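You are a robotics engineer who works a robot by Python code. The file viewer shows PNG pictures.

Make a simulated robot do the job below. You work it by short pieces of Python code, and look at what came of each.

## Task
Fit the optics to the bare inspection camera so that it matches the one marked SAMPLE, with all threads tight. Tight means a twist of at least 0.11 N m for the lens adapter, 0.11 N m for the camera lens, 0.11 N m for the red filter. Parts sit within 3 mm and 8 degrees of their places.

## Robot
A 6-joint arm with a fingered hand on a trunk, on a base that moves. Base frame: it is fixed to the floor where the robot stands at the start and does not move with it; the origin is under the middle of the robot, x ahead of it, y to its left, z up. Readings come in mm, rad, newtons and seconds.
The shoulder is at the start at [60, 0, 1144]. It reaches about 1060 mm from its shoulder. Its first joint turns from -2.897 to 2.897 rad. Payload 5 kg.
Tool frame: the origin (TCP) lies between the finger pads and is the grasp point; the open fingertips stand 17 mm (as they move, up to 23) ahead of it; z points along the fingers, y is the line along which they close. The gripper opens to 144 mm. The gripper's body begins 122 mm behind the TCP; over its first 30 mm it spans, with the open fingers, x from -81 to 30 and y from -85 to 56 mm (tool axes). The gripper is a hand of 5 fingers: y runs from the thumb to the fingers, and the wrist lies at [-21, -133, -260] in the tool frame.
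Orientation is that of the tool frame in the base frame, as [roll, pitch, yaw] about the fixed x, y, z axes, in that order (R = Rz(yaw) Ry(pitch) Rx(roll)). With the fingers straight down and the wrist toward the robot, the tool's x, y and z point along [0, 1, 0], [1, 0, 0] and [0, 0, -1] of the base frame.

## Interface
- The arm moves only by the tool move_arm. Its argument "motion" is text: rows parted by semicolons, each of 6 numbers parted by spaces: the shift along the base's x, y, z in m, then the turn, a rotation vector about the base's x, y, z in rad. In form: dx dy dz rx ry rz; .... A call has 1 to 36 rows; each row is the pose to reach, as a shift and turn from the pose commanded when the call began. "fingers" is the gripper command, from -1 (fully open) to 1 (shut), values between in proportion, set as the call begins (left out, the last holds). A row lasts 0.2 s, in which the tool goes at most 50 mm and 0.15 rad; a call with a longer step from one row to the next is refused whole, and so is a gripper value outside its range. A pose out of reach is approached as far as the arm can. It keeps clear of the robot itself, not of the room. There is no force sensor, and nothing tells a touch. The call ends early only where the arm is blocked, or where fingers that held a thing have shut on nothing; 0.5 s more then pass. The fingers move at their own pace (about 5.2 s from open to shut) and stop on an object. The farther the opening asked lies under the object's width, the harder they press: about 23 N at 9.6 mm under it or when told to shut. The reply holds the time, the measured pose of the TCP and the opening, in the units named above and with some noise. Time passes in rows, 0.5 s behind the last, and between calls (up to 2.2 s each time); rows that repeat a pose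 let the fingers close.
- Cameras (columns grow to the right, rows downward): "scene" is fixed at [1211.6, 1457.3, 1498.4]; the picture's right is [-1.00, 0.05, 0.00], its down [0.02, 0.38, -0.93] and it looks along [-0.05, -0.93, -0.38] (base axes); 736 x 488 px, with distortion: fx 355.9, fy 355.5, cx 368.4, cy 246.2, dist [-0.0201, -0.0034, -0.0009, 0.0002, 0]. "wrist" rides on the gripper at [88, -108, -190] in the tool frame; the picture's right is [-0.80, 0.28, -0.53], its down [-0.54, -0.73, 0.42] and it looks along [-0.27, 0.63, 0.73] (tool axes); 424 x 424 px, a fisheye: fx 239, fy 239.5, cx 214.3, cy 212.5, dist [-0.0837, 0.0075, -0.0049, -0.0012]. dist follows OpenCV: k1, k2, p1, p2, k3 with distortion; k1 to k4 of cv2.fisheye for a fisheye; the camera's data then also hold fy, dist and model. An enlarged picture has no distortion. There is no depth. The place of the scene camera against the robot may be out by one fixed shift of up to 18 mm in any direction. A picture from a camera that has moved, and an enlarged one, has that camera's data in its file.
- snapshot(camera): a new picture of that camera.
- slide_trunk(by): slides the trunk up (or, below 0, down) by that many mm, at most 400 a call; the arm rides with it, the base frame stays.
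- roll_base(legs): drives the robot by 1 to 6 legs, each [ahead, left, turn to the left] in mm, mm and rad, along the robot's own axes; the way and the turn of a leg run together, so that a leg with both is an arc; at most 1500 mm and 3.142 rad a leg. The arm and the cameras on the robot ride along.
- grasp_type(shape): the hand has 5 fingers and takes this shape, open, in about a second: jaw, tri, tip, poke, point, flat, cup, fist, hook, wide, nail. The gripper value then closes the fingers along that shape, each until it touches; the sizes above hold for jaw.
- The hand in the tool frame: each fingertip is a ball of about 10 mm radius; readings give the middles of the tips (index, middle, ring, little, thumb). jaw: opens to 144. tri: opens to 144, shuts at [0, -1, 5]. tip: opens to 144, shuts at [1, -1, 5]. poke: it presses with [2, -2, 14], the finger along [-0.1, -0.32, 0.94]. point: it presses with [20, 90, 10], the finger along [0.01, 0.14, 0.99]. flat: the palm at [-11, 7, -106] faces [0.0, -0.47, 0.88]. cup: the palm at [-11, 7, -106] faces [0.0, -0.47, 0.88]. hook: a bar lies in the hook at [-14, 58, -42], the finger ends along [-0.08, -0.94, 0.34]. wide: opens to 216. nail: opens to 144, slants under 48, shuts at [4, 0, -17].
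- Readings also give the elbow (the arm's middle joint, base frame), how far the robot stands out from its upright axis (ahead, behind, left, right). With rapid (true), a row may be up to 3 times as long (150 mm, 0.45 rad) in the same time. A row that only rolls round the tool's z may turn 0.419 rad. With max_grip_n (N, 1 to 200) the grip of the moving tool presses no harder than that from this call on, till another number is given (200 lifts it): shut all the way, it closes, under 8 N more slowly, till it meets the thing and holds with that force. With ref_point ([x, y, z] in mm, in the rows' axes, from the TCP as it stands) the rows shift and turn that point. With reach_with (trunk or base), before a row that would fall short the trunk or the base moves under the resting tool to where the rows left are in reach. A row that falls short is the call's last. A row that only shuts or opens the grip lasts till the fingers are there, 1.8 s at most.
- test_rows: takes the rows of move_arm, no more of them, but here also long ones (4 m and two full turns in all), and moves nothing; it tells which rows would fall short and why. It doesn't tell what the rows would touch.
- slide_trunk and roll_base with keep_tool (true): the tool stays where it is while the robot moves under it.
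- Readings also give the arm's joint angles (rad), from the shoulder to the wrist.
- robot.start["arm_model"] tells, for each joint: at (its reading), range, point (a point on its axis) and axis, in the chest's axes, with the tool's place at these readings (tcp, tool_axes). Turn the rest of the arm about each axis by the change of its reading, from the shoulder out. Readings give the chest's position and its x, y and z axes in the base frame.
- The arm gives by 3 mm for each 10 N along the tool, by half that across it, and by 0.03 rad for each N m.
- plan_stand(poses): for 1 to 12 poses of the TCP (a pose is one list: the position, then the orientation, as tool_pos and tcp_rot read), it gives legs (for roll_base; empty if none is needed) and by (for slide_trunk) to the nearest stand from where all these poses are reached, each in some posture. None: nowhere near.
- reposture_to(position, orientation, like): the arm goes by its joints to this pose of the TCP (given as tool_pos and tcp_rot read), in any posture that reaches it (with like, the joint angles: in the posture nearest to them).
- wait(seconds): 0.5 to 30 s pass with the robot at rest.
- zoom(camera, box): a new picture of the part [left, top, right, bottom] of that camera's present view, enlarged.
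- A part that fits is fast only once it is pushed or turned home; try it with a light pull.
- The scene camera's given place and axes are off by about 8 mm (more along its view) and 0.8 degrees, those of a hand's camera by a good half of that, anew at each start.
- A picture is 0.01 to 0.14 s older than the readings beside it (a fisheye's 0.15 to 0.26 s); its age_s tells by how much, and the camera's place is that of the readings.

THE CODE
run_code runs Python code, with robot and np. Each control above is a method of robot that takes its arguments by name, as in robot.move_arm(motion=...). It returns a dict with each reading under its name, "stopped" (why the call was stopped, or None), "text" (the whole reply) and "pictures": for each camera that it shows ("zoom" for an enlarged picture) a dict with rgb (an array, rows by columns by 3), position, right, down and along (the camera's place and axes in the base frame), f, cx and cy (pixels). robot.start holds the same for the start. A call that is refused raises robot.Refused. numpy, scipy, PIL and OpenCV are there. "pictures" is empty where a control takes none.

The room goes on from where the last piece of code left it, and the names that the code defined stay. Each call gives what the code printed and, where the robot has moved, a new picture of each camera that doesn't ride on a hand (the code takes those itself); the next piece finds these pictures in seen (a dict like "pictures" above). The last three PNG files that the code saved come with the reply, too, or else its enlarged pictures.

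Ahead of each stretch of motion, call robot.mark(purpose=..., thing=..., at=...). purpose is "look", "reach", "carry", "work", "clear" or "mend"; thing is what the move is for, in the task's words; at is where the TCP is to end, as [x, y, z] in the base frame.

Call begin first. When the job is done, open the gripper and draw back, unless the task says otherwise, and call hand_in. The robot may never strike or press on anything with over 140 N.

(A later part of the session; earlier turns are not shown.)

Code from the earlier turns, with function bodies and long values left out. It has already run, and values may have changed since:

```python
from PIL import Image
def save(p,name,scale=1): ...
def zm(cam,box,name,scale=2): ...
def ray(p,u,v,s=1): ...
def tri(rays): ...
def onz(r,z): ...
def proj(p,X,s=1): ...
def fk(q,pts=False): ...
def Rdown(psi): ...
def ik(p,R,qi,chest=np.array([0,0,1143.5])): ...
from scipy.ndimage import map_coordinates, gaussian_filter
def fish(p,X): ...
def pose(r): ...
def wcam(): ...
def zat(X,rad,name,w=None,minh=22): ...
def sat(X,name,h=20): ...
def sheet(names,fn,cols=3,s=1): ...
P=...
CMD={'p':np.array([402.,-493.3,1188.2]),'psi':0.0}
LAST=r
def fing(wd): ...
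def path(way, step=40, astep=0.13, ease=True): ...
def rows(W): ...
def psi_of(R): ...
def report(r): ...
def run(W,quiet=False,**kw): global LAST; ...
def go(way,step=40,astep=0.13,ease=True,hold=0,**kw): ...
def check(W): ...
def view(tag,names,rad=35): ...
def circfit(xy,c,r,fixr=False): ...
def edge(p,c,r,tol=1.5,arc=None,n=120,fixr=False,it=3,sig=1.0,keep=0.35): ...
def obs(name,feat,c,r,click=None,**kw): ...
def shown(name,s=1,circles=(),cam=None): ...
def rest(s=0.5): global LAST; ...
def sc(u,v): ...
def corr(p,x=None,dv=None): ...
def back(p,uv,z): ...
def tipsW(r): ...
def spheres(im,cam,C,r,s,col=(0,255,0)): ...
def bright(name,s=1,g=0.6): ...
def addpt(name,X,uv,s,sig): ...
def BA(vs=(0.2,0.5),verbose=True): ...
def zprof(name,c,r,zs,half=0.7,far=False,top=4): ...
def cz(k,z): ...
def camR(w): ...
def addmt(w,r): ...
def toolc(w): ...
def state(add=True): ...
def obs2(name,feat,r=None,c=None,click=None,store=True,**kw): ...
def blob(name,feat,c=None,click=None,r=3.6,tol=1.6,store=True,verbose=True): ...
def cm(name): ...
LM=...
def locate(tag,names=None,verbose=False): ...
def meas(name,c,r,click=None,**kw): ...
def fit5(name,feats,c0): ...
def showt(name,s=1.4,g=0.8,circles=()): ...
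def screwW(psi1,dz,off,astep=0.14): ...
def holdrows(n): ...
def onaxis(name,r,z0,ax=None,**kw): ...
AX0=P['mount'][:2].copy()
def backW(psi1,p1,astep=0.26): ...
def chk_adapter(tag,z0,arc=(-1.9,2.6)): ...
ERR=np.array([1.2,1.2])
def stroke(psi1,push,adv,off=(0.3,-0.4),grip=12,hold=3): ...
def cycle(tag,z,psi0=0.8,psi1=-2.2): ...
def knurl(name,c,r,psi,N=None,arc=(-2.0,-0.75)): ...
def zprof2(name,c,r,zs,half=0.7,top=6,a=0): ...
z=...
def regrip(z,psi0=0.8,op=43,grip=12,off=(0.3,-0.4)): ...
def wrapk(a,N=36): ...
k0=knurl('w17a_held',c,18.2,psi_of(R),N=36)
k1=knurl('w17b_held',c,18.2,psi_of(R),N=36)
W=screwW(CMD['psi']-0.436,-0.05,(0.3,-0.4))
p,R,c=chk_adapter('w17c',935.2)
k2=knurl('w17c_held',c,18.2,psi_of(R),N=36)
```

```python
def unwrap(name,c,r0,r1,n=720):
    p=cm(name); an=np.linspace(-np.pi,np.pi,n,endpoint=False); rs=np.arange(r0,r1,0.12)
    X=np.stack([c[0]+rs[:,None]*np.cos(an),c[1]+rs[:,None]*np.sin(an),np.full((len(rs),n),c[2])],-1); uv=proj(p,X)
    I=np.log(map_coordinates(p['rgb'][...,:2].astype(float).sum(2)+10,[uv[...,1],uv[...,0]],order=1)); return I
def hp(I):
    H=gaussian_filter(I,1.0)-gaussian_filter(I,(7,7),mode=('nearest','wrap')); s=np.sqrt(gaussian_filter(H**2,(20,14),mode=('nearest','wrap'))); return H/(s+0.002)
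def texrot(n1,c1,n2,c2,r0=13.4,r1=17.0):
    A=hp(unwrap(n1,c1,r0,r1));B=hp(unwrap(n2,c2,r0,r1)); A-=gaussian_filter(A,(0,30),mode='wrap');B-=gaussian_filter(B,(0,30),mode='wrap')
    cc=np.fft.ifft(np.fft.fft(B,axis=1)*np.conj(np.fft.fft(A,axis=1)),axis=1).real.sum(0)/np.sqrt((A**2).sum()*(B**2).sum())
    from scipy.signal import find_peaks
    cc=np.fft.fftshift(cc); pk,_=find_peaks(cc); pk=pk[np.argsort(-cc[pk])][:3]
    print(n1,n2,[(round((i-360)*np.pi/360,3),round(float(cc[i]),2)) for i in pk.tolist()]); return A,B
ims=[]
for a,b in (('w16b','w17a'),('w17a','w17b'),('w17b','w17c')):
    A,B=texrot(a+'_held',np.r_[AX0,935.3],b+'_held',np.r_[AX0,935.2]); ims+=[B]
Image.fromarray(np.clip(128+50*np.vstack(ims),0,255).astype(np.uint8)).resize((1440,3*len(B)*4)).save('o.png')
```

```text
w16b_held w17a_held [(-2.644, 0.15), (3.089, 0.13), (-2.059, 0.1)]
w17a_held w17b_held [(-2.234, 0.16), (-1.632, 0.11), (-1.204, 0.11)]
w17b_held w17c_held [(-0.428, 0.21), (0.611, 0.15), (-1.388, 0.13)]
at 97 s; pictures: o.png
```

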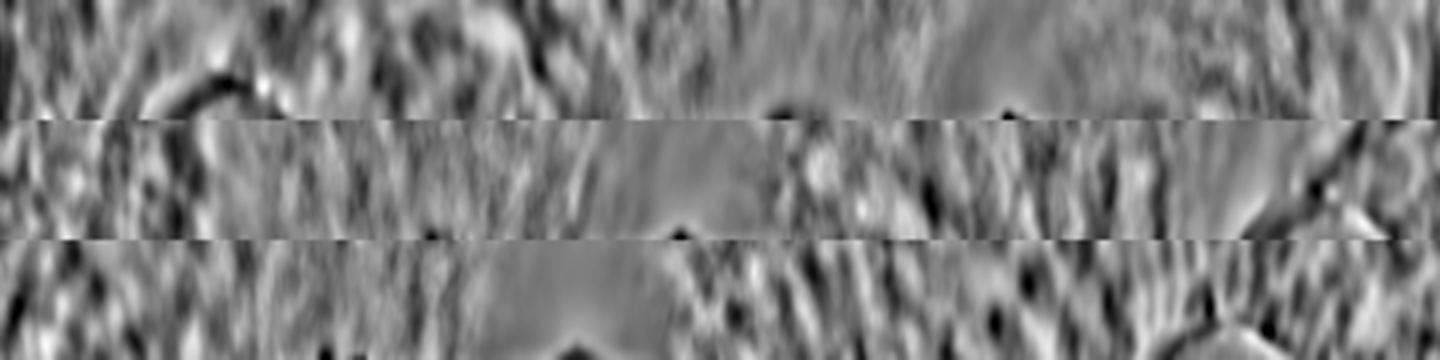

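```python
W=screwW(CMD['psi']-0.12,0,(0.3,-0.4)); run(np.vstack([W]+[W[-1:]]*3))
p,R,c=chk_adapter('w17d',935.1); k3=knurl('w17d_held',c,18.2,psi_of(R),N=36); print('KNURL',k2,k3,(k3[0]-k2[0]+0.025)%(np.pi/18)-0.025)
```

```text
t 98.0 pos [ 700.1 -369.1  934.9] err [0.8 0.5 0.7] psi -1.253 (cmd -1.256) tilt [-0.003 -0.004] w 28.6 stopped None
   tips [[12.7, 23.1, 5.1], [-12.5, 23.1, 5.3], [1.0, -26.1, 4.2]] q [0.405, 0.712, 0.0, 1.428, -0.995, 0.812, 1.175] chest [2.9, -0.2, 1144.0]
numpy/_core/_methods.py:222: RuntimeWarning: Degrees of freedom <= 0 for slice
  ret = _var(a, axis=axis, dtype=dtype, out=out, ddof=ddof,
numpy/_core/_methods.py:180: RuntimeWarning: invalid value encountered in divide
  arrmean = um.true_divide(arrmean, div, out=arrmean,
numpy/_core/_methods.py:214: RuntimeWarning: invalid value encountered in scalar divide
  ret = ret.dtype.type(ret / rcount)
locate w17d ['bolt@A', 'bolt@B', 'bolt@D', 'sample'] cost 3.7 dv [ 0.28  0.23 -0.92 -1.06  0.12  0.62]
   true tool [ 700.78 -367.53  936.16] err [1.44 2.05 1.98] dpsi 0.0029 tilt [-0.002, -0.004]
w17d_held at z [ 700.65 -368.01  935.1 ] r 12.618 sd 0.04 frac 0.91 by size [ 700.92 -367.34  936.09]
   on axis z 935.25 lateral miss 0.02
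in hand [-0.19  0.33  0.91]
KNURL (-0.0228, 0.228) (-0.0791, 0.218) 0.11823292519943296
at 98 s; pictures: scene, o.png
```

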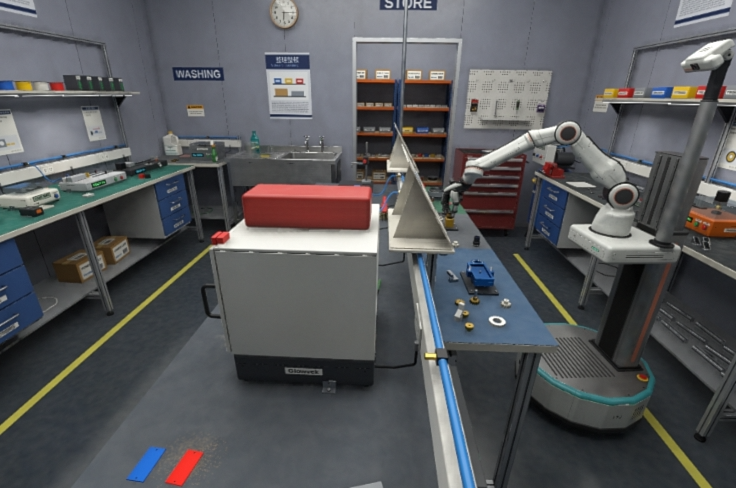

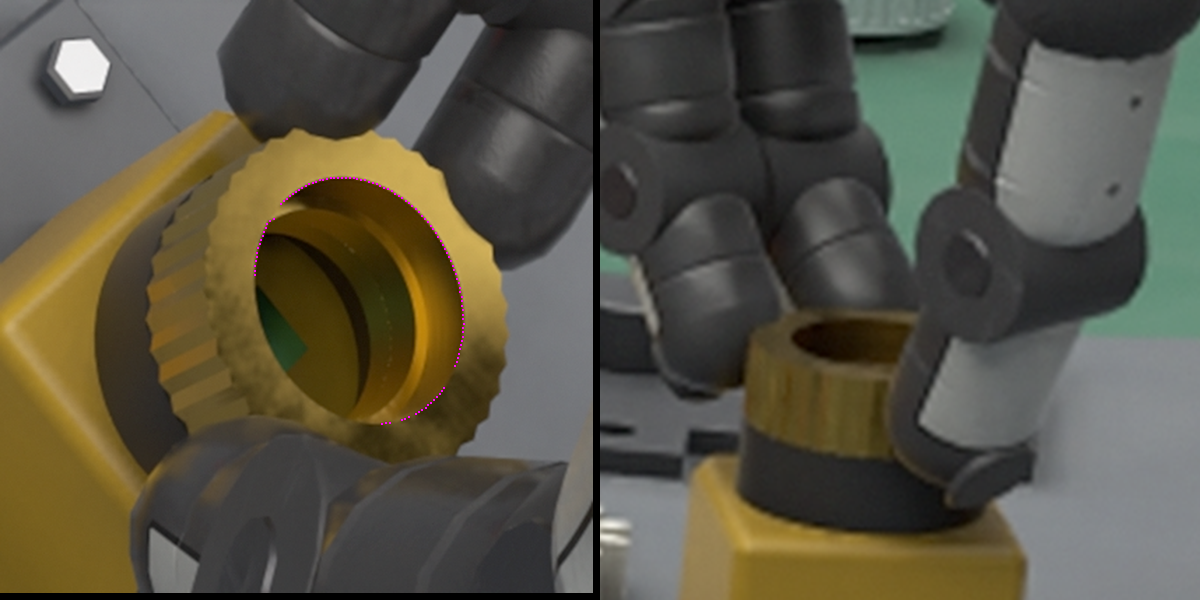

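```python
run(holdrows(1),fingers=1,max_grip_n=22)
p,R,c=chk_adapter('w17e',935.1); k4=knurl('w17e_held',c,18.2,psi_of(R),N=36); a4=psi_of(R)
W=screwW(CMD['psi']-0.14,0,(0.3,-0.4)); run(np.vstack([W]+[W[-1:]]*3))
p,R,c=chk_adapter('w17f',935.1); k5=knurl('w17f_held',c,18.2,psi_of(R),N=36); print('KNURL',k3,k4,k5,(k5[0]-k4[0]+0.02)%(np.pi/18)-0.02,'hand',psi_of(R)-a4)
```

```text
t 98.6 pos [ 700.  -368.9  935.1] err [0.7 0.7 0.9] psi -1.253 (cmd -1.256) tilt [-0.003 -0.004] w 26.2 stopped None
   tips [[12.5, 21.7, 6.0], [-11.0, 23.6, 4.7], [0.7, -26.4, 3.8]] q [0.405, 0.712, 0.0, 1.429, -0.997, 0.813, 1.176] chest [2.8, -0.1, 1144.0]
locate w17e ['bolt@A', 'bolt@B', 'bolt@D', 'sample'] cost 4.1 dv [ 0.38  0.19 -1.05 -0.94  0.46  1.41]
   true tool [ 700.84 -367.44  936.18] err [1.49 2.15 1.99] dpsi 0.0025 tilt [-0.0019, -0.0042]
w17e_held at z [ 700.64 -368.01  935.1 ] r 12.614 sd 0.04 frac 0.89 by size [ 700.9  -367.38  936.04]
   on axis z 935.26 lateral miss 0.02
in hand [-0.27  0.4   0.92]
t 99.9 pos [ 701.3 -368.2  936.1] err [2.  1.4 1.9] psi -1.389 (cmd -1.396) tilt [-0.001 -0.003] w 25.9 stopped None
   tips [[12.7, 21.1, 5.0], [-11.0, 23.5, 6.0], [-1.9, -25.6, 4.2]] q [0.384, 0.749, 0.0, 1.365, -1.033, 0.944, 1.248] chest [2.8, 0.1, 1144.0]
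locate w17f ['bolt@A', 'bolt@B', 'bolt@D', 'sample'] cost 3.5 dv [ 0.45 -0.01 -0.06 -1.83 -0.45 -0.47]
   true tool [ 701.98 -367.48  936.26] err [2.7  2.08 2.08] dpsi 0.0084 tilt [-0.0015, -0.0051]
w17f_held at z [ 700.63 -367.95  935.1 ] r 12.630 sd 0.04 frac 0.88 by size [ 701.06 -367.21  936.27]
   on axis z 935.20 lateral miss 0.04
in hand [-1.33  0.19  1.06]
KNURL (-0.0791, 0.218) (-0.0789, 0.226) (0.057, 0.229) 0.1359 hand -0.13415678418022736
at 100 s; pictures: scene, o.png
```

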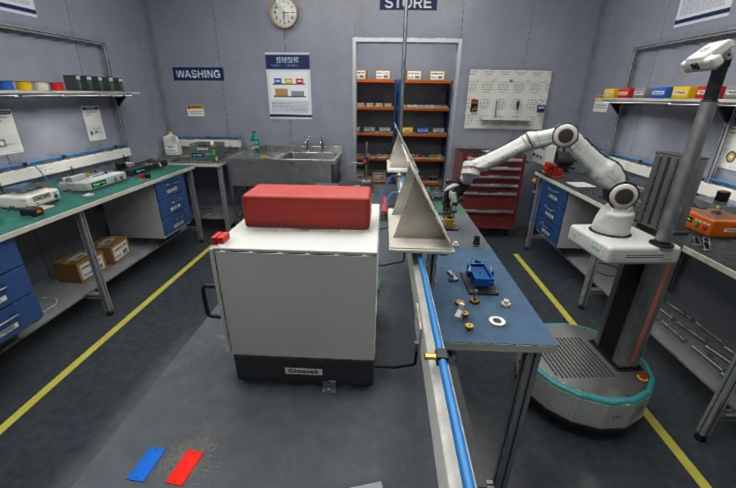

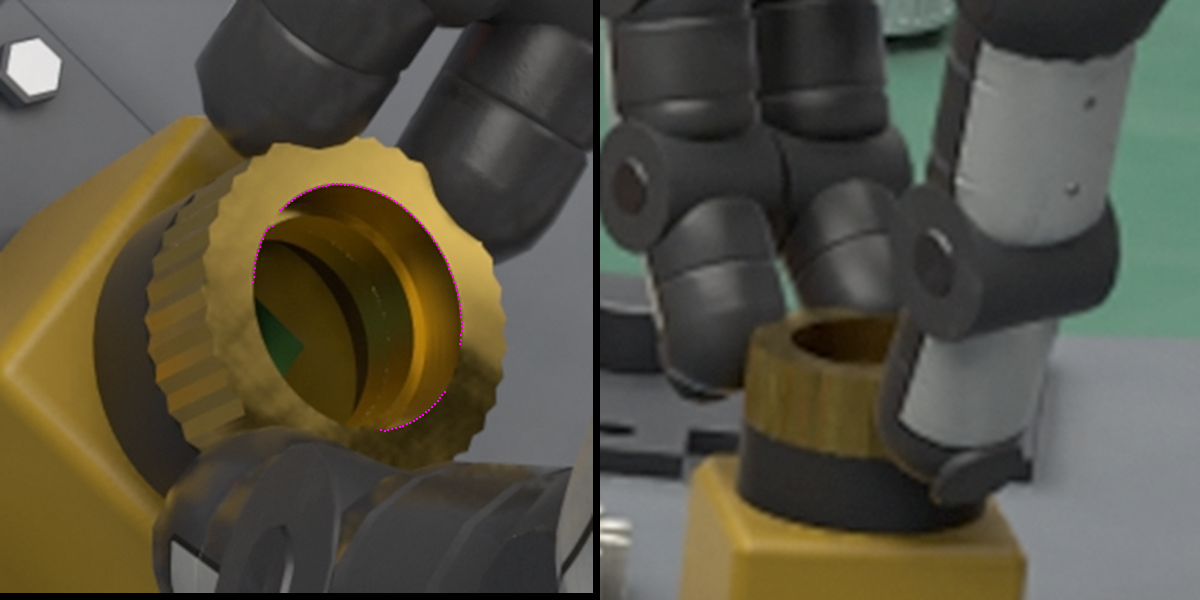

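```python
robot.mark(purpose='clear',thing='lens adapter',at=[700,-368,975])
run(holdrows(1),fingers=fing(46))
p,R,c=chk_adapter('w18',935.1); print(knurl('w18_held',c,18.2,psi_of(R),N=36)); ZAD=c[2]
robot.mark(purpose='reach',thing='camera lens',at=[631,-111,875])
c0=CMD['p'].copy(); L=P['lens']
W=path([(c0+[0,0,28],CMD['psi']+0.15),(c0+[-6,25,50],-1.0),([640,-145,975],0.5),([L[0]-0.8,L[1]-0.5,935],0.8)],step=40,astep=0.145)
print(robot.test_rows(motion=rows(W))['text'])
r=run(np.vstack([W]+[W[-1:]]*3),fingers=fing(58))
w,p,R=locate('w19',names=['gear','green','light','lens'])
zat(L-[0,0,15],38,'w19_L',w); meas('w19_L',L,14.0,tol=0.8); meas('w19_L',L,11.25,tol=0.6)
showt('w19_L',2,0.6,[(cz('lens',877),17.7),(cz('lens',856),17.3)]).save('o2.png')
```

```text
t 101.4 pos [ 700. -370.  936.] err [ 0.7 -0.4  1.8] psi -1.395 (cmd -1.396) tilt [-0.007 -0.003] w 44.8 stopped None
   tips [[12.5, 32.2, 5.8], [-11.4, 33.0, 6.1], [0.5, -33.9, 4.3]] q [0.384, 0.752, 0.0, 1.361, -1.031, 0.953, 1.244] chest [2.6, -0.4, 1144.0]
locate w18 ['bolt@A', 'bolt@B', 'bolt@D'] cost 2.8 dv [-0.02 -0.56 -0.06 -1.9  -1.12 -0.81]
   true tool [ 700.3  -368.56  935.82] err [1.02 1.   1.64] dpsi 0.0006 tilt [-0.004, -0.0035]
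w18_held at z [ 700.54 -367.91  935.1 ] r 12.639 sd 0.04 frac 0.88 by size [ 701.01 -367.1   936.4 ]
   on axis z 935.22 lateral miss 0.15
in hand [ 0.51 -0.56  0.6 ]
(0.0587, 0.229)
every row is in reach
fingertips at the last pose, as now bent (base frame): [[644.0, -80.0, 930.0], [662.0, -96.0, 930.0], [649.0, -142.0, 1016.0], [660.0, -155.0, 1026.0], [607.0, -136.0, 932.0]]
t 106.3 pos [ 630.6 -110.6  935.3] err [0.4 0.7 0.3] psi 0.795 (cmd 0.800) tilt [-0.004 -0.001] w 56.1 stopped None
   tips [[13.1, 39.0, 4.8], [-12.4, 39.0, 5.8], [0.6, -40.1, 4.2]] q [0.422, 0.497, 0.0, 1.785, 0.62, 0.962, -2.079] chest [0.7, -0.8, 1143.7]
locate w19 ['lens', 'light'] cost 1.1 dv [-0.21  0.75 -0.74  0.24  0.42 -0.39]
   true tool [ 631.47 -110.08  935.67] err [1.27 1.21 0.67] dpsi -0.0029 tilt [-0.0024, -0.0012]
w19_L at z [ 631.05 -110.84  902.05] r 13.985 sd 0.05 frac 0.95 by size [ 631.18 -110.82  901.83]
w19_L at z [ 631.03 -110.82  902.05] r 11.267 sd 0.05 frac 0.97 by size [ 630.83 -110.84  902.39]
at 106 s; pictures: scene, o.png, o2.png
```

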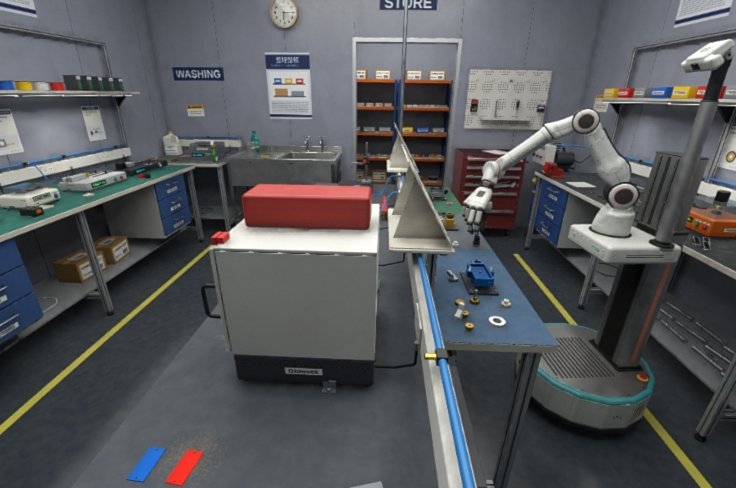

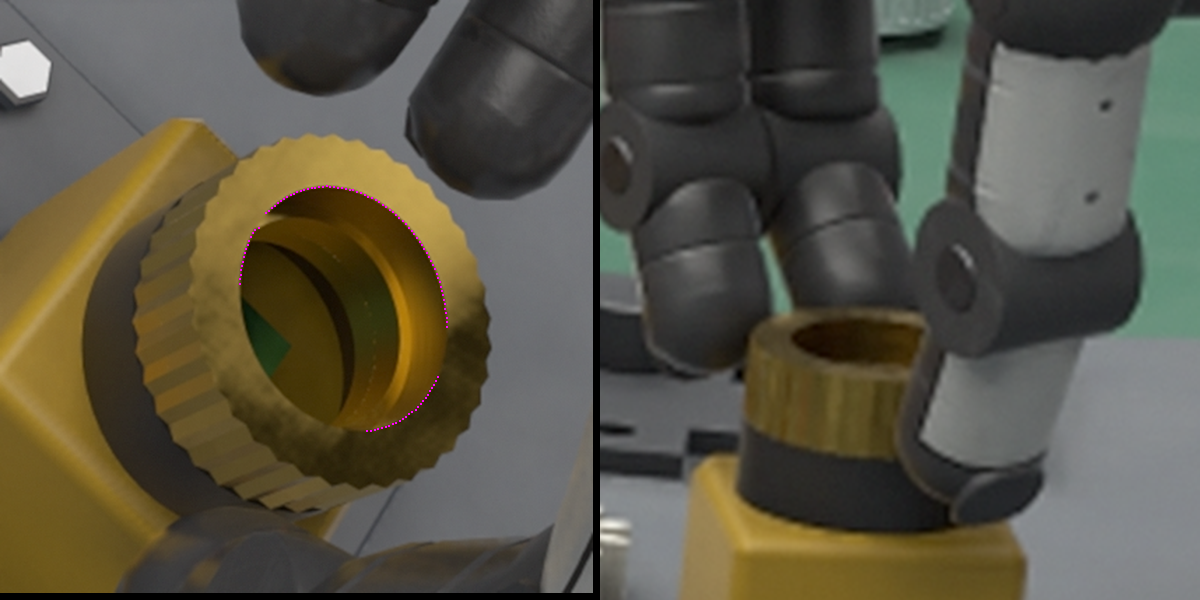

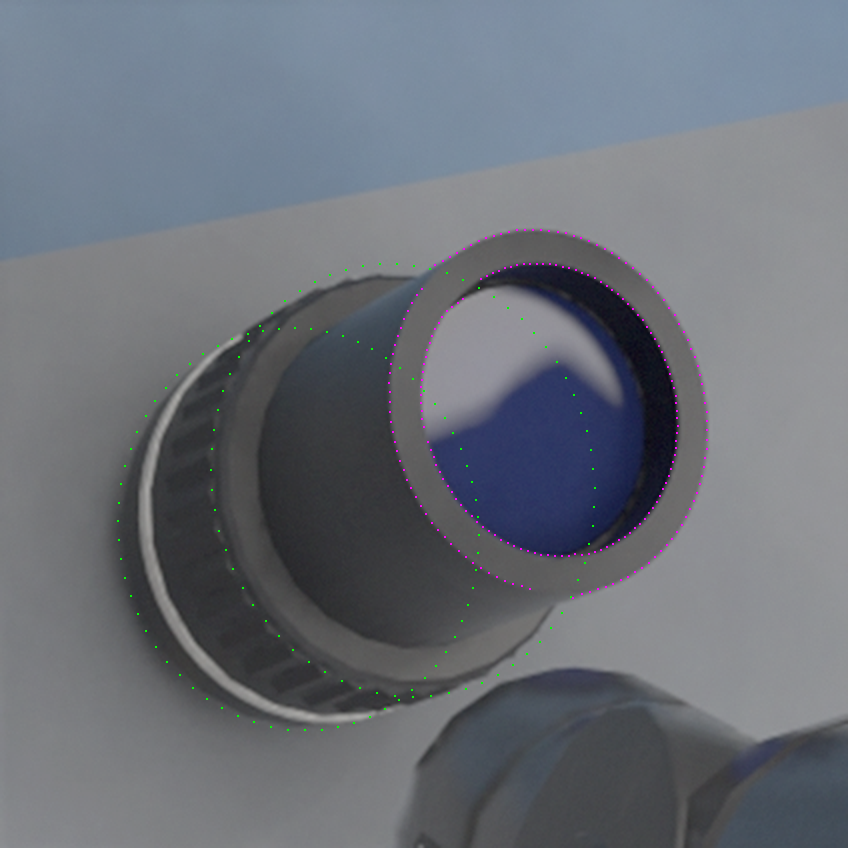

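```python
err=p-CMD['p']
tgt=np.r_[L[:2],874]-Rdown(0.8)@[0.2,-0.2,0]-err*[1,1,1]
r=go([(tgt+[0,0,25],0.8),(tgt,0.8)],step=20,hold=1,fingers=fing(48))
r=run(holdrows(2),fingers=1,max_grip_n=12)
w,p,R=locate('w20',names=['gear','green','light'])
zat(L-[0,0,18],40,'w20_L',w); c,cs=meas('w20_L',L,14.0,tol=1.5); meas('w20_L',c,11.25,tol=0.6)
print('in hand',R.T@(c-p))
showt('w20_L',2,0.6,[(cz('lens',877.9),16.5),(cz('lens',856),16.5)]).save('o2.png')
```

```text
t 107.7 pos [ 631.8 -112.1  874.7] err [ 1.8 -0.1  1.4] psi 0.795 (cmd 0.800) tilt [-0.004 -0.001] w 47.8 stopped None
   tips [[12.6, 34.0, 4.1], [-12.4, 34.5, 5.0], [0.0, -34.9, 4.7]] q [0.422, 0.607, 0.0, 1.792, 0.737, 0.878, -2.185] chest [0.8, -0.8, 1143.7]
t 109.6 pos [ 631.6 -112.   875. ] err [ 1.6 -0.   1.7] psi 0.795 (cmd 0.800) tilt [-0.004 -0.001] w 25.1 stopped None
   tips [[12.3, 23.3, 5.6], [-12.8, 22.9, 5.0], [0.1, -23.8, 3.7]] q [0.422, 0.607, 0.0, 1.794, 0.737, 0.878, -2.185] chest [0.7, -0.8, 1143.7]
locate w20 ['light'] cost 0.0 dv [-0.03 -0.05 -0.09 -0.11  0.08 -0.01]
   true tool [ 632.05 -111.68  874.65] err [2.03 0.31 1.32] dpsi -0.0029 tilt [-0.0029, -0.0026]
w20_L at z [ 631.3  -110.69  902.05] r 12.654 sd 0.16 frac 0.50 by size [ 645.28 -109.31  885.35]
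w20_L at z [ 632.21 -109.47  902.05] r 11.280 sd 0.04 frac 0.99 by size [ 631.86 -109.51  902.47]
in hand [  1.23    0.074 -27.406]
at 110 s; pictures: scene, o2.png
```

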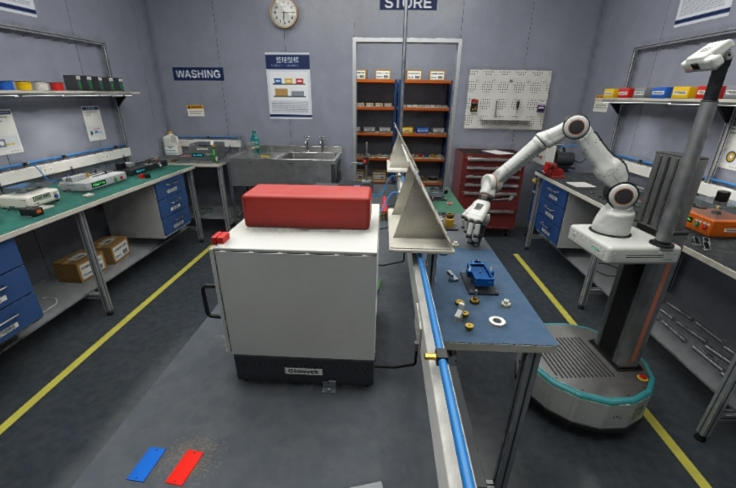

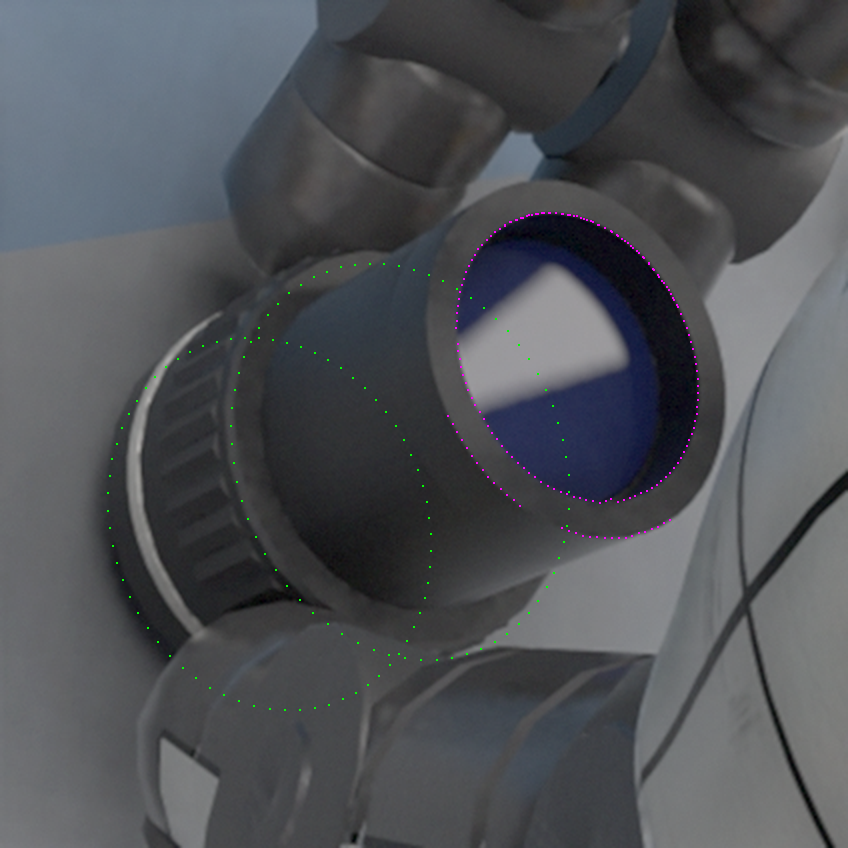

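```python
robot.mark(purpose='carry',thing='camera lens',at=[701,-368,957])
c0=CMD['p'].copy(); T_=np.r_[AX0-ERR,967]-Rdown(0.8)@[1.2,1.2,0]
W=path([(c0+[0,0,20],0.8),(c0+[6,-22,60],0.8),(c0+[25,-95,105],0.8),(T_+[-6,22,25],0.8),(T_+[0,0,12],0.8),(T_,0.8)],step=30)
print(robot.test_rows(motion=rows(W))['text'])
r=run(np.vstack([W]+[W[-1:]]*3))
zprof2('w19_L',L,16.7,np.arange(850,885,0.05),half=0.4); zprof2('w19_L',L,16.7,np.arange(850,885,0.05),half=0.15,a=1.1);zprof2('w19_L',L,16.7,np.arange(850,885,0.05),half=0.15,a=-1.1)
w,p,R=locate('w21',names=[k for k in LM if k!='lens'])
zat(p+[0,0,8],42,'w21_L',w); c,cs=meas('w21_L',p+R@[1.4,1.6,-27.4],11.25,tol=1.0); x=fit5('w21_L',[(11.25,0,1)],c)
sat(P['mount']+[-10,0,35],'sw21',h=20)
showt('w21_L',2,0.6).save('o2.png'); showt('sw21',3,0.7).crop((850,300,1550,1150)).save('o.png')
```

```text
every row is in reach
fingertips at the last pose, as now bent (base frame): [[707.0, -346.0, 962.0], [724.0, -364.0, 963.0], [718.0, -401.0, 1056.0], [731.0, -413.0, 1064.0], [683.0, -388.0, 964.0]]
t 113.8 pos [ 700.1 -369.5  968.6] err [0.6 1.3 1.6] psi 0.796 (cmd 0.800) tilt [-0.003  0.   ] w 24.8 stopped None
   tips [[12.3, 23.3, 5.6], [-12.8, 20.8, 5.3], [0.1, -23.8, 3.7]] q [0.707, 1.066, 0.0, 0.723, 0.176, 1.623, -2.138] chest [2.5, -0.6, 1143.3]
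w19_L r 16.7 [(853.6, 1.0), (859.1, 6.5), (861.7, 7.9), (876.3, 1.3), (878.0, 0.9), (883.3, 2.1)]
w19_L r 16.7 [(857.3, 2.4), (857.7, 2.5), (861.1, 3.2), (863.2, 0.7), (863.3, 0.7), (878.7, 1.1)]
w19_L r 16.7 [(854.9, 0.7), (858.1, 2.5), (861.6, 2.9), (864.2, 0.9), (873.3, 0.7), (873.5, 0.7)]
locate w21 ['bolt@A', 'bolt@B', 'bolt@C', 'gear', 'gear2', 'green', 'sample', 'light'] cost 4.2 dv [ 0.2  -1.28 -0.79  1.49 -0.6  -1.  ]
   true tool [ 700.76 -370.53  967.72] err [1.23 0.28 0.72] dpsi -0.0021 tilt [-0.0013, 0.0003]
w21_L at z [ 701.37 -368.58  995.12] r 11.240 sd 0.05 frac 0.94 by size [ 701.49 -368.57  994.98]
w21_L 5dof [ 700.91 -368.63  995.68] tilt [0.0105, 0.0043] rms 0.031
at 114 s; pictures: scene, o2.png, o.png
```

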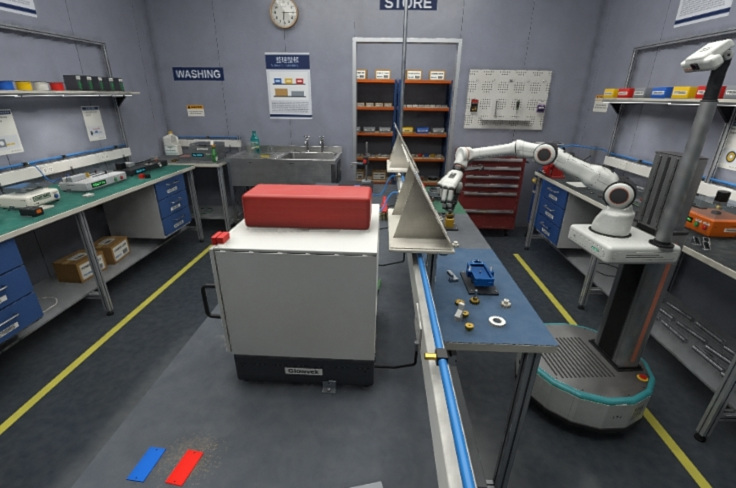

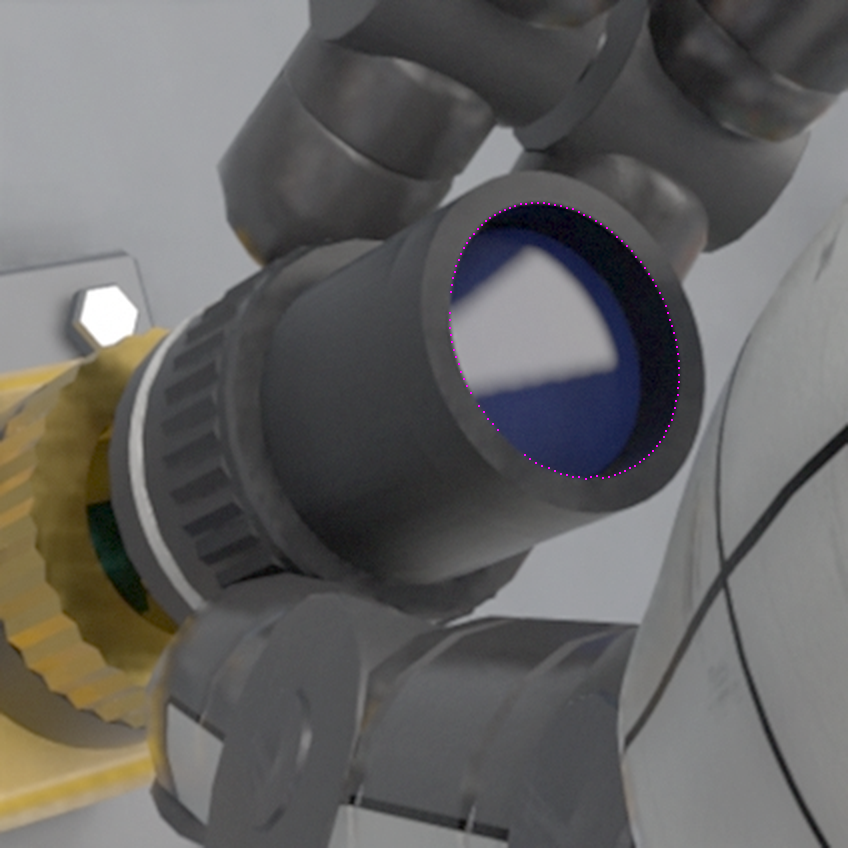

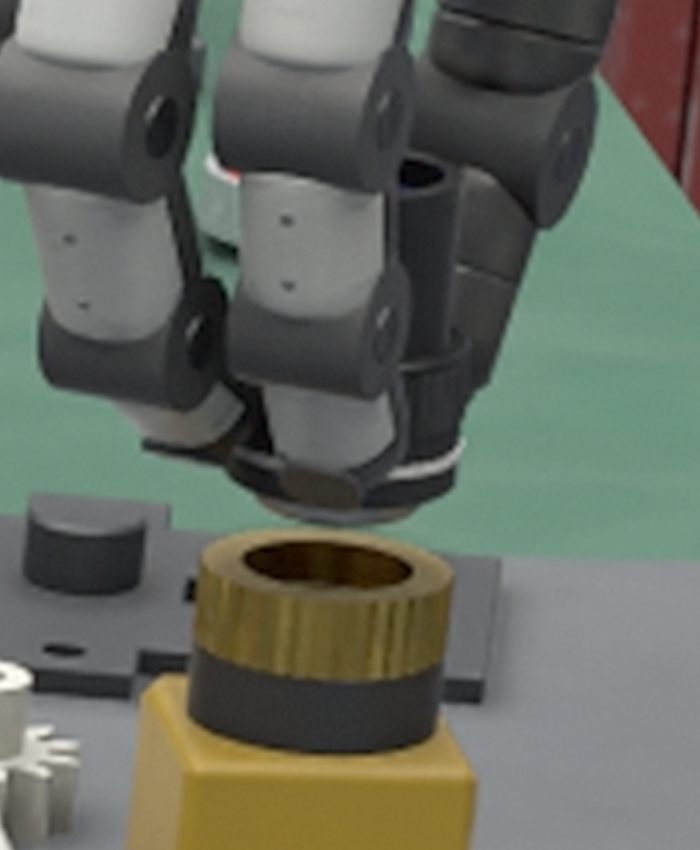

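```python
def lens_axis(tag,ctop,show=True):
    n=tag+'_L'; a0=np.arctan2(*(cm(n)['position']-ctop)[[1,0]])
    c,cs=meas(n,ctop,11.25,tol=1.0)
    b,_=meas(n,c-[0,0,42.95],16.7,tol=0.9,arc=(a0-0.9,a0+0.6),fixr=True)
    return c,b
c19,b19=lens_axis('w19',L); BOFF=b19-c19; BOFF[2]=0; print(BOFF)
def lens_spigot(tag,ctop):
    c,b=lens_axis(tag,ctop); b=b-BOFF; s=c+(b-c)*50.35/42.95
    print('tilt',((c-b)/42.95).round(4),'spigot rel',(s-np.r_[AX0,935.2]).round(2)); return c,s
c,s=lens_spigot('w21',c)
sheet([showt('w19_L',1.4,0.6),showt('w21_L',1.4,0.6)],'o2.png'); showt('sw21',3,0.7,[(s,12.3),(np.r_[AX0,935.2],12.5)]).crop((950,600,1400,1000)).resize((900,800)).save('o.png')
```

```text
w19_L at z [ 631.04 -110.82  902.05] r 11.267 sd 0.05 frac 0.96 by size [ 630.84 -110.84  902.37]
w19_L at z [ 630.99 -110.82  859.1 ] r 16.700 sd 0.04 frac 0.90 by size [ 630.99 -110.82  859.1 ]
[-0.045  0.002  0.   ]
w21_L at z [ 701.37 -368.58  995.12] r 11.240 sd 0.05 frac 0.94 by size [ 701.49 -368.56  994.97]
w21_L at z [ 700.78 -368.41  952.17] r 16.700 sd 0.05 frac 0.87 by size [ 700.78 -368.41  952.17]
tilt [ 0.013 -0.004  1.   ] spigot rel [ 0.03 -0.47  9.57]
at 114 s; pictures: o2.png, o.png
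```

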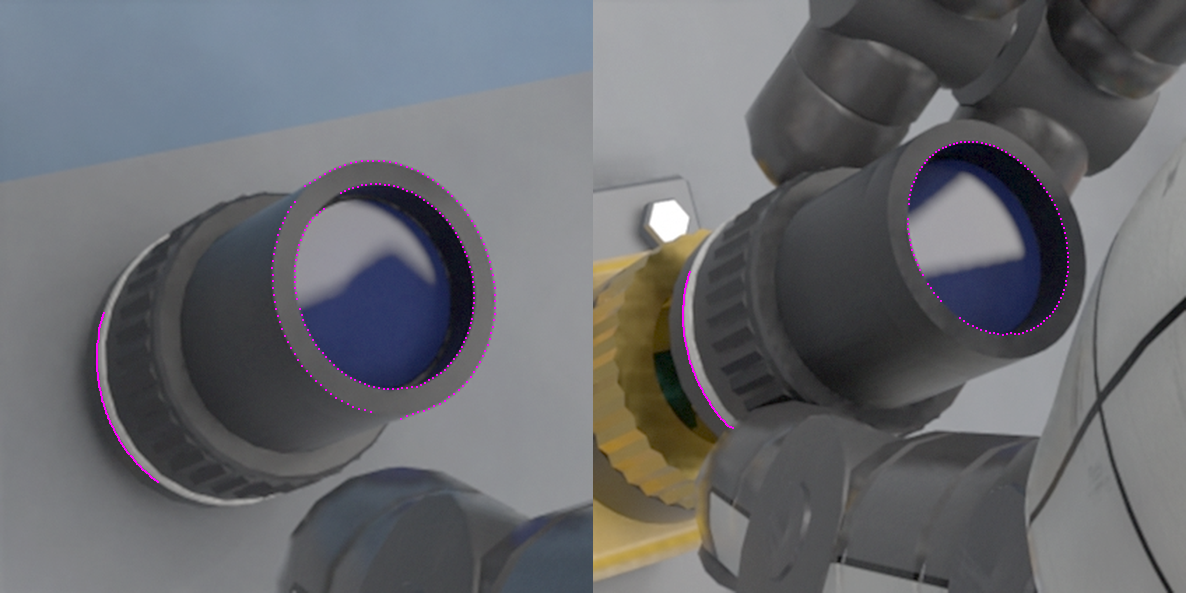

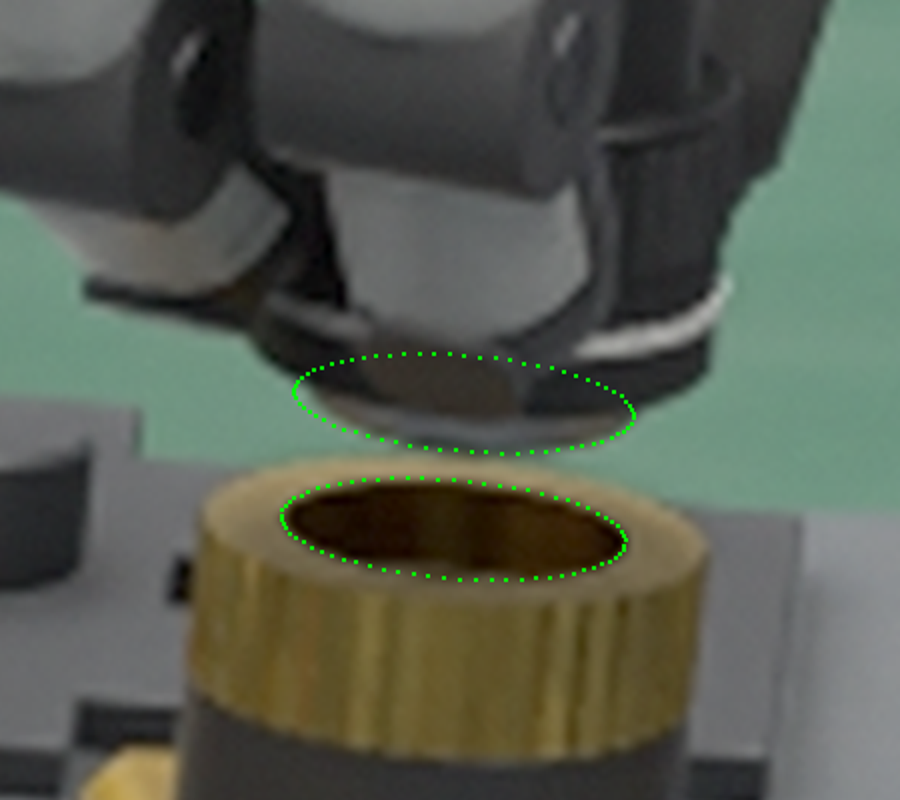

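```python
LM.pop('lens',None)
HOFF=R.T@(c-p); SOFF=R.T@(s-p); print(HOFF,SOFF)
def chk_lens(tag):
    w,p,R=locate(tag); zat(p+[0,0,6],42,tag+'_L',w); c,s=lens_spigot(tag,p+R@HOFF)
    sat(P['mount']+[-10,0,35],'s'+tag,h=20)
    sheet([showt(tag+'_L',1.6,0.6),showt('s'+tag,3,0.7).crop((900,350,1500,1030))],'o.png'); return p,R,c,s
r=go([(CMD['p']+[0,0.1,-8.8],0.8)],step=5,hold=2)
p,R,c,s=chk_lens('w22')
d=AX0-s[:2]
if np.linalg.norm(d)<0.9:
    c0=CMD['p'].copy(); h=s[2]-935.2
    r=run(np.array([np.r_[c0+[d[0],d[1],-dz],0.8] for dz in (h*0.5,h+0.7,h+2.3,h+2.3,h+2.3)]))
    p,R,c,s=chk_lens('w23')
```

```text
[  0.958   1.802 -27.401] [ 1.489  1.537 22.95 ]
t 114.7 pos [ 700.5 -371.5  959.5] err [ 1.  -0.8  1.3] psi 0.796 (cmd 0.800) tilt [-0.003  0.   ] w 24.8 stopped None
   tips [[12.3, 23.3, 5.6], [-12.8, 20.8, 5.3], [0.1, -23.8, 3.7]] q [0.707, 1.073, 0.0, 0.73, 0.183, 1.607, -2.14] chest [2.5, -0.7, 1143.3]
locate w22 ['bolt@A', 'bolt@B', 'bolt@C', 'gear', 'gear2', 'green', 'light'] cost 1.4 dv [ 0.48  0.08 -0.78  0.06  0.86 -0.52]
   true tool [ 701.11 -369.58  959.3 ] err [1.58 1.13 1.1 ] dpsi -0.0017 tilt [-0.0014, 0.0007]
w22_L at z [ 701.69 -367.52  986.7 ] r 11.218 sd 0.05 frac 0.94 by size [ 702.07 -367.47  986.25]
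w22_L at z [ 701.16 -367.32  943.75] r 16.700 sd 0.04 frac 0.90 by size [ 701.16 -367.32  943.75]
tilt [ 0.011 -0.005  1.   ] spigot rel [0.41 0.62 1.15]
t 115.8 pos [ 698.4 -370.6  957.2] err [-0.7  0.7  2.5] psi 0.800 (cmd 0.800) tilt [-0.002  0.001] w 24.5 stopped None
   tips [[12.3, 23.3, 5.6], [-13.1, 20.7, 5.3], [0.1, -23.8, 3.7]] q [0.709, 1.079, 0.0, 0.73, 0.187, 1.604, -2.142] chest [2.4, -0.5, 1143.3]
locate w23 ['bolt@A', 'bolt@B', 'bolt@C', 'gear', 'gear2', 'green', 'sample', 'light'] cost 2.8 dv [-0.31 -0.93  0.86  0.43  0.77 -1.01]
   true tool [ 700.96 -370.06  956.81] err [1.84 1.27 2.06] dpsi -0.0018 tilt [0.0002, 0.0007]
w23_L at z [ 700.94 -367.95  984.21] r 11.293 sd 0.04 frac 0.96 by size [ 700.44 -368.01  984.81]
w23_L at z [ 700.97 -367.75  941.26] r 16.700 sd 0.04 frac 0.92 by size [ 700.97 -367.75  941.26]
tilt [-0.002 -0.005  1.   ] spigot rel [ 0.32  0.2  -1.34]
at 116 s; pictures: scene, o.png
```

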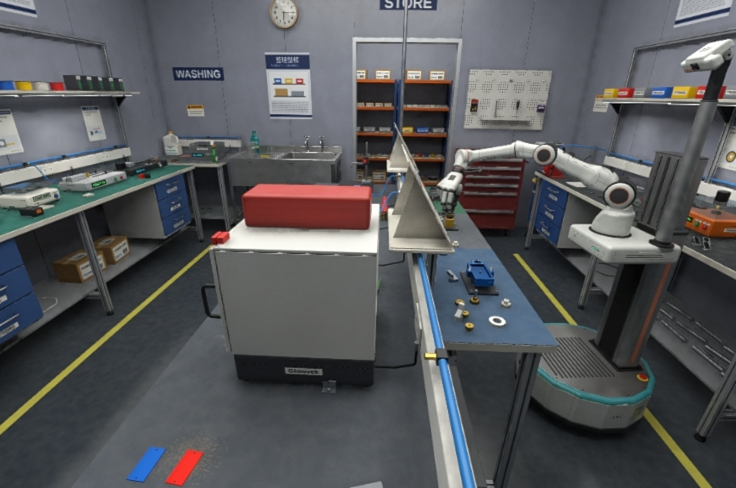

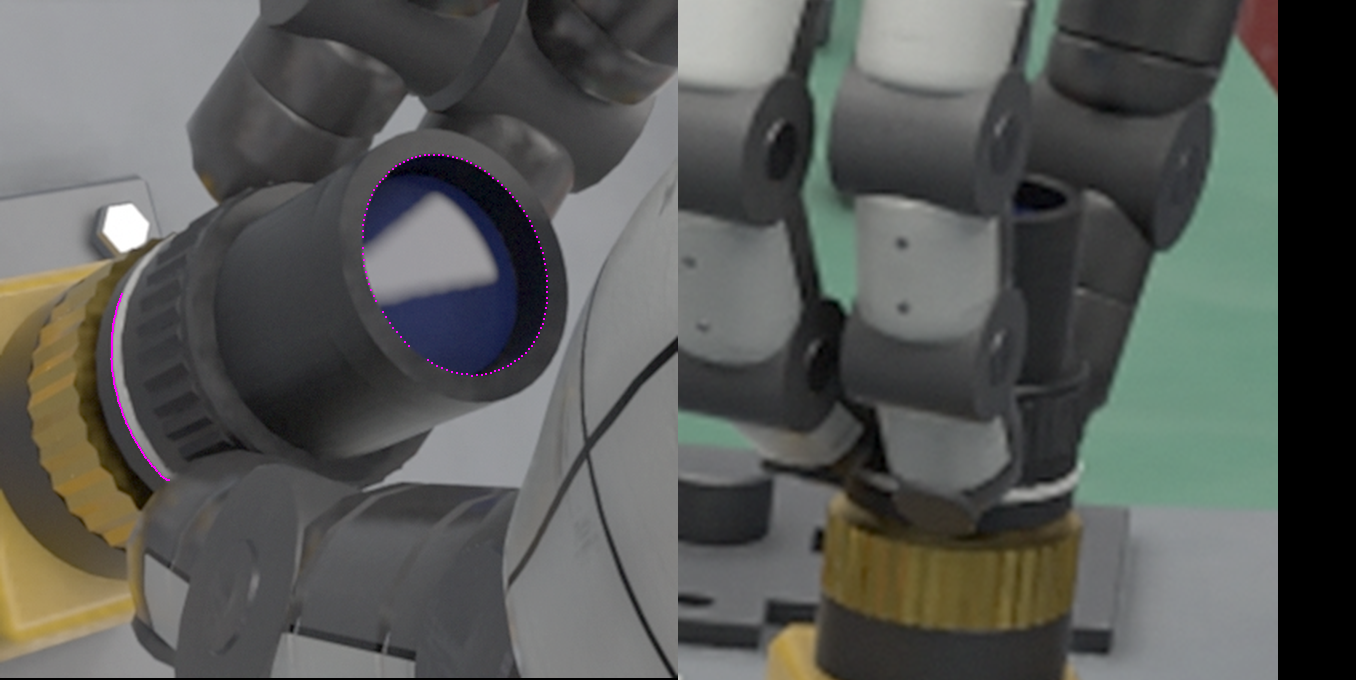

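```python
def chk_lens2(tag,z0,pic=True):
    w,p,R=locate(tag); zat(p+[0,0,6],42,tag+'_L',w); z=onaxis(tag+'_L',11.25,z0,tol=1.0); c=np.r_[AX0,z]; print('in hand',(R.T@(c-p)).round(2))
    if pic:
        sat(P['mount']+[-10,0,35],'s'+tag,h=20)
        sheet([showt(tag+'_L',1.6,0.6),showt('s'+tag,3,0.7).crop((900,350,1500,1030))],'o.png')
    return p,R,c
def ribs(name,c,psi,N=None,r=16.9,arc=(1.9,2.95),zr=(-34,-28)):
    p=cm(name); img=gaussian_filter(np.sqrt(p['rgb'].astype(float)+4),(0.7,0.7,0))
    an=np.linspace(arc[0],arc[1],400); zz=np.linspace(*zr,14)
    X=np.stack([np.tile(c[0]+r*np.cos(an+psi),(14,1)),np.tile(c[1]+r*np.sin(an+psi),(14,1)),c[2]+np.tile(zz[:,None],(1,400))],-1); uv=proj(p,X)
    I=map_coordinates(img.sum(2),[uv[...,1],uv[...,0]],order=1).mean(0); I=(I-gaussian_filter(I,45))*np.hanning(400)
    if N is None:
        Ns=np.arange(16,60,0.25); N=Ns[np.argmax([abs((I*np.exp(-1j*n*an)).sum()) for n in Ns])]; print('N',N)
    s=(I*np.exp(-1j*N*(an-an.mean()))).sum(); return round(float(-np.angle(s)/N),4),round(float(abs(s)),1)
print(ribs('w23_L',np.r_[AX0,984.5],0.8))
W=screwW(-2.15,-0.4,(1.5,1.5)); W[:,2]-=0.7
print(robot.test_rows(motion=rows(W))['text'])
robot.mark(purpose='work',thing='camera lens',at=W[-1,:3].round(0).tolist())
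r=run(np.vstack([W]+[W[-1:]]*3))
p,R,c=chk_lens2('w24',984.1); print(ribs('w24_L',c,psi_of(R)))
```

```text
N 36.25
(-0.0315, 134.0)
every row is in reach
fingertips at the last pose, as now bent (base frame): [[696.0, -393.0, 949.0], [677.0, -377.0, 950.0], [673.0, -343.0, 1048.0], [659.0, -331.0, 1055.0], [712.0, -347.0, 951.0]]
t 121.1 pos [ 698.3 -366.9  957.7] err [-0.8  0.1  4.1] psi -2.155 (cmd -2.150) tilt [ 0.002 -0.003] w 23.9 stopped None
   tips [[12.3, 23.3, 5.6], [-13.1, 20.7, 5.3], [0.1, -23.8, 3.7]] q [0.337, 1.054, 0.0, 0.775, -1.199, 1.819, 1.353] chest [1.1, -0.6, 1144.0]
locate w24 ['bolt@B', 'bolt@D', 'gear2', 'sample'] cost 1.9 dv [-0.47  0.61  1.01 -0.06  0.66 -1.43]
   true tool [ 700.01 -365.88  956.64] err [0.94 1.16 2.99] dpsi -0.0048 tilt [0.0017, -0.0045]
w24_L at z [ 700.66 -368.04  984.1 ] r 11.317 sd 0.02 frac 1.00 by size [ 701.41 -367.8   985.03]
   on axis z 984.20 lateral miss 0.10
in hand [  1.81   1.39 -27.55]
N 36.5
(-0.0384, 122.0)
at 121 s; pictures: scene, o.png
```

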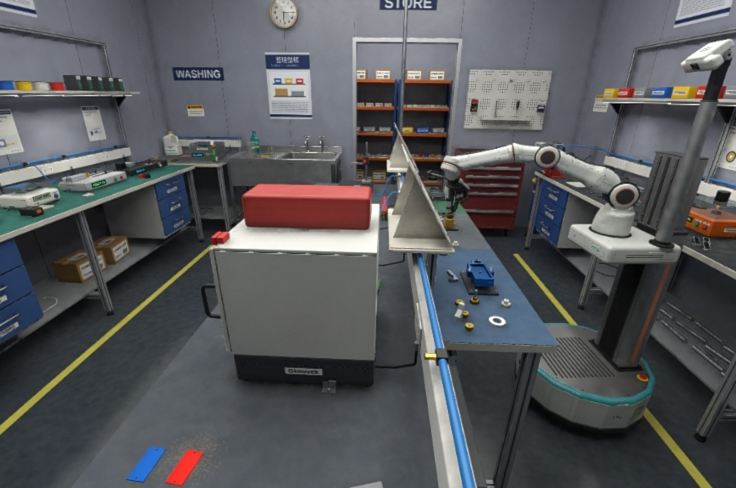

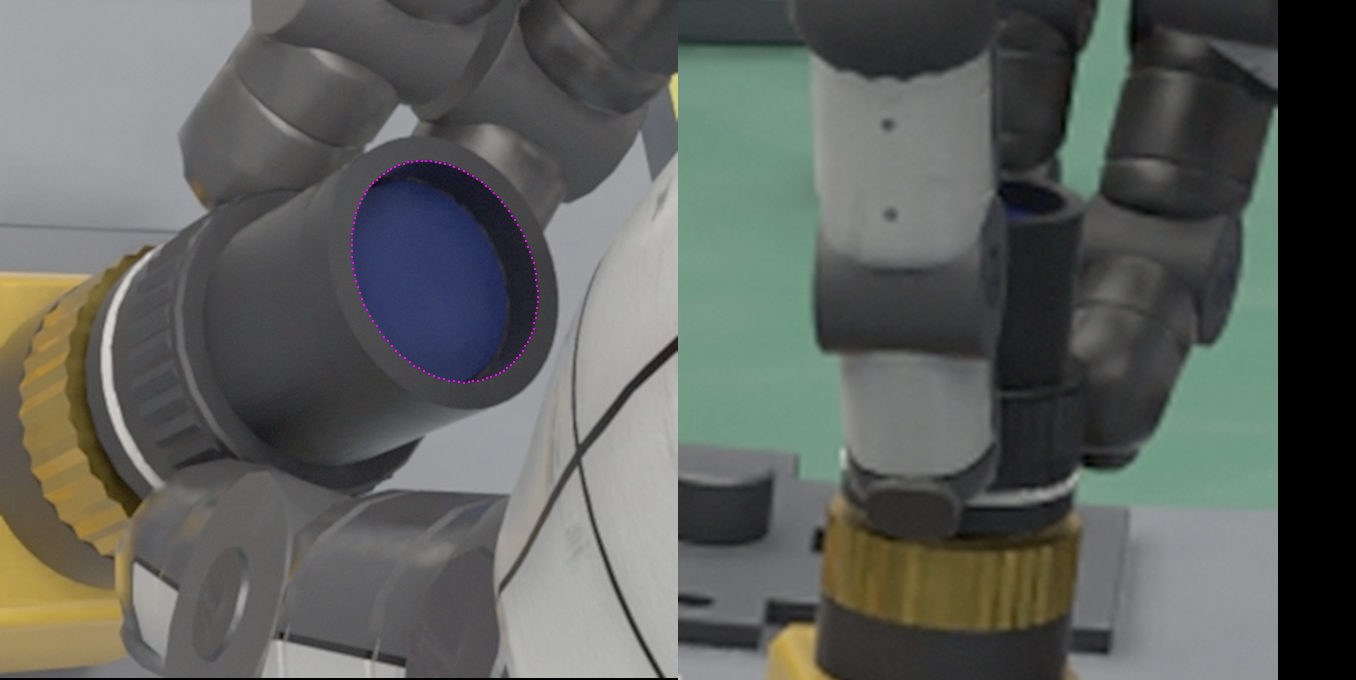

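```python
import io,contextlib,warnings
warnings.filterwarnings('ignore')
def quiet(f,*a,**k):
    with contextlib.redirect_stdout(io.StringIO()): return f(*a,**k)
z=c[2]; OFF=(0.6,0.5)
for i in range(3):
    quiet(regrip,z-28.7,0.8,41,12,OFF)
    if LAST['stopped']: print(LAST['text']); break
    p,R,c=quiet(chk_lens2,'l%da'%i,z,False); k0=ribs('l%da_L'%i,c,psi_of(R),N=36); za=c[2]; wa=LAST['width']
    W=screwW(-2.2,-0.4,OFF); W[:,2]-=0.5; run(np.vstack([W]+[W[-1:]]*3),quiet=True)
    p,R,c=quiet(chk_lens2,'l%db'%i,z-0.4); k1=ribs('l%db_L'%i,c,psi_of(R),N=36)
    print(i,'z %.2f -> %.2f'%(za,c[2]),'slip %.3f'%wrapk(k1[0]-k0[0]),'dpsi %.4f'%(psi_of(R)-CMD['psi']),'err',(p-CMD['p']).round(1),'w',wa,LAST['width'],LAST['stopped'])
    dz=z-c[2]; z=c[2]
    if dz<0.2 or LAST['stopped']: break
```

```text
0 z 984.19 -> 983.78 slip -0.006 dpsi -0.0020 err [1.  1.5 1.6] w 25.2 23.1 None
1 z 983.71 -> 983.36 slip 0.045 dpsi -0.0045 err [1.2 1.4 1.2] w 28.4 27.2 None
2 z 983.44 -> 982.98 slip 0.014 dpsi 0.0019 err [1.3 1.  1.6] w 25.5 24.6 None
at 158 s; pictures: scene, o.png
```

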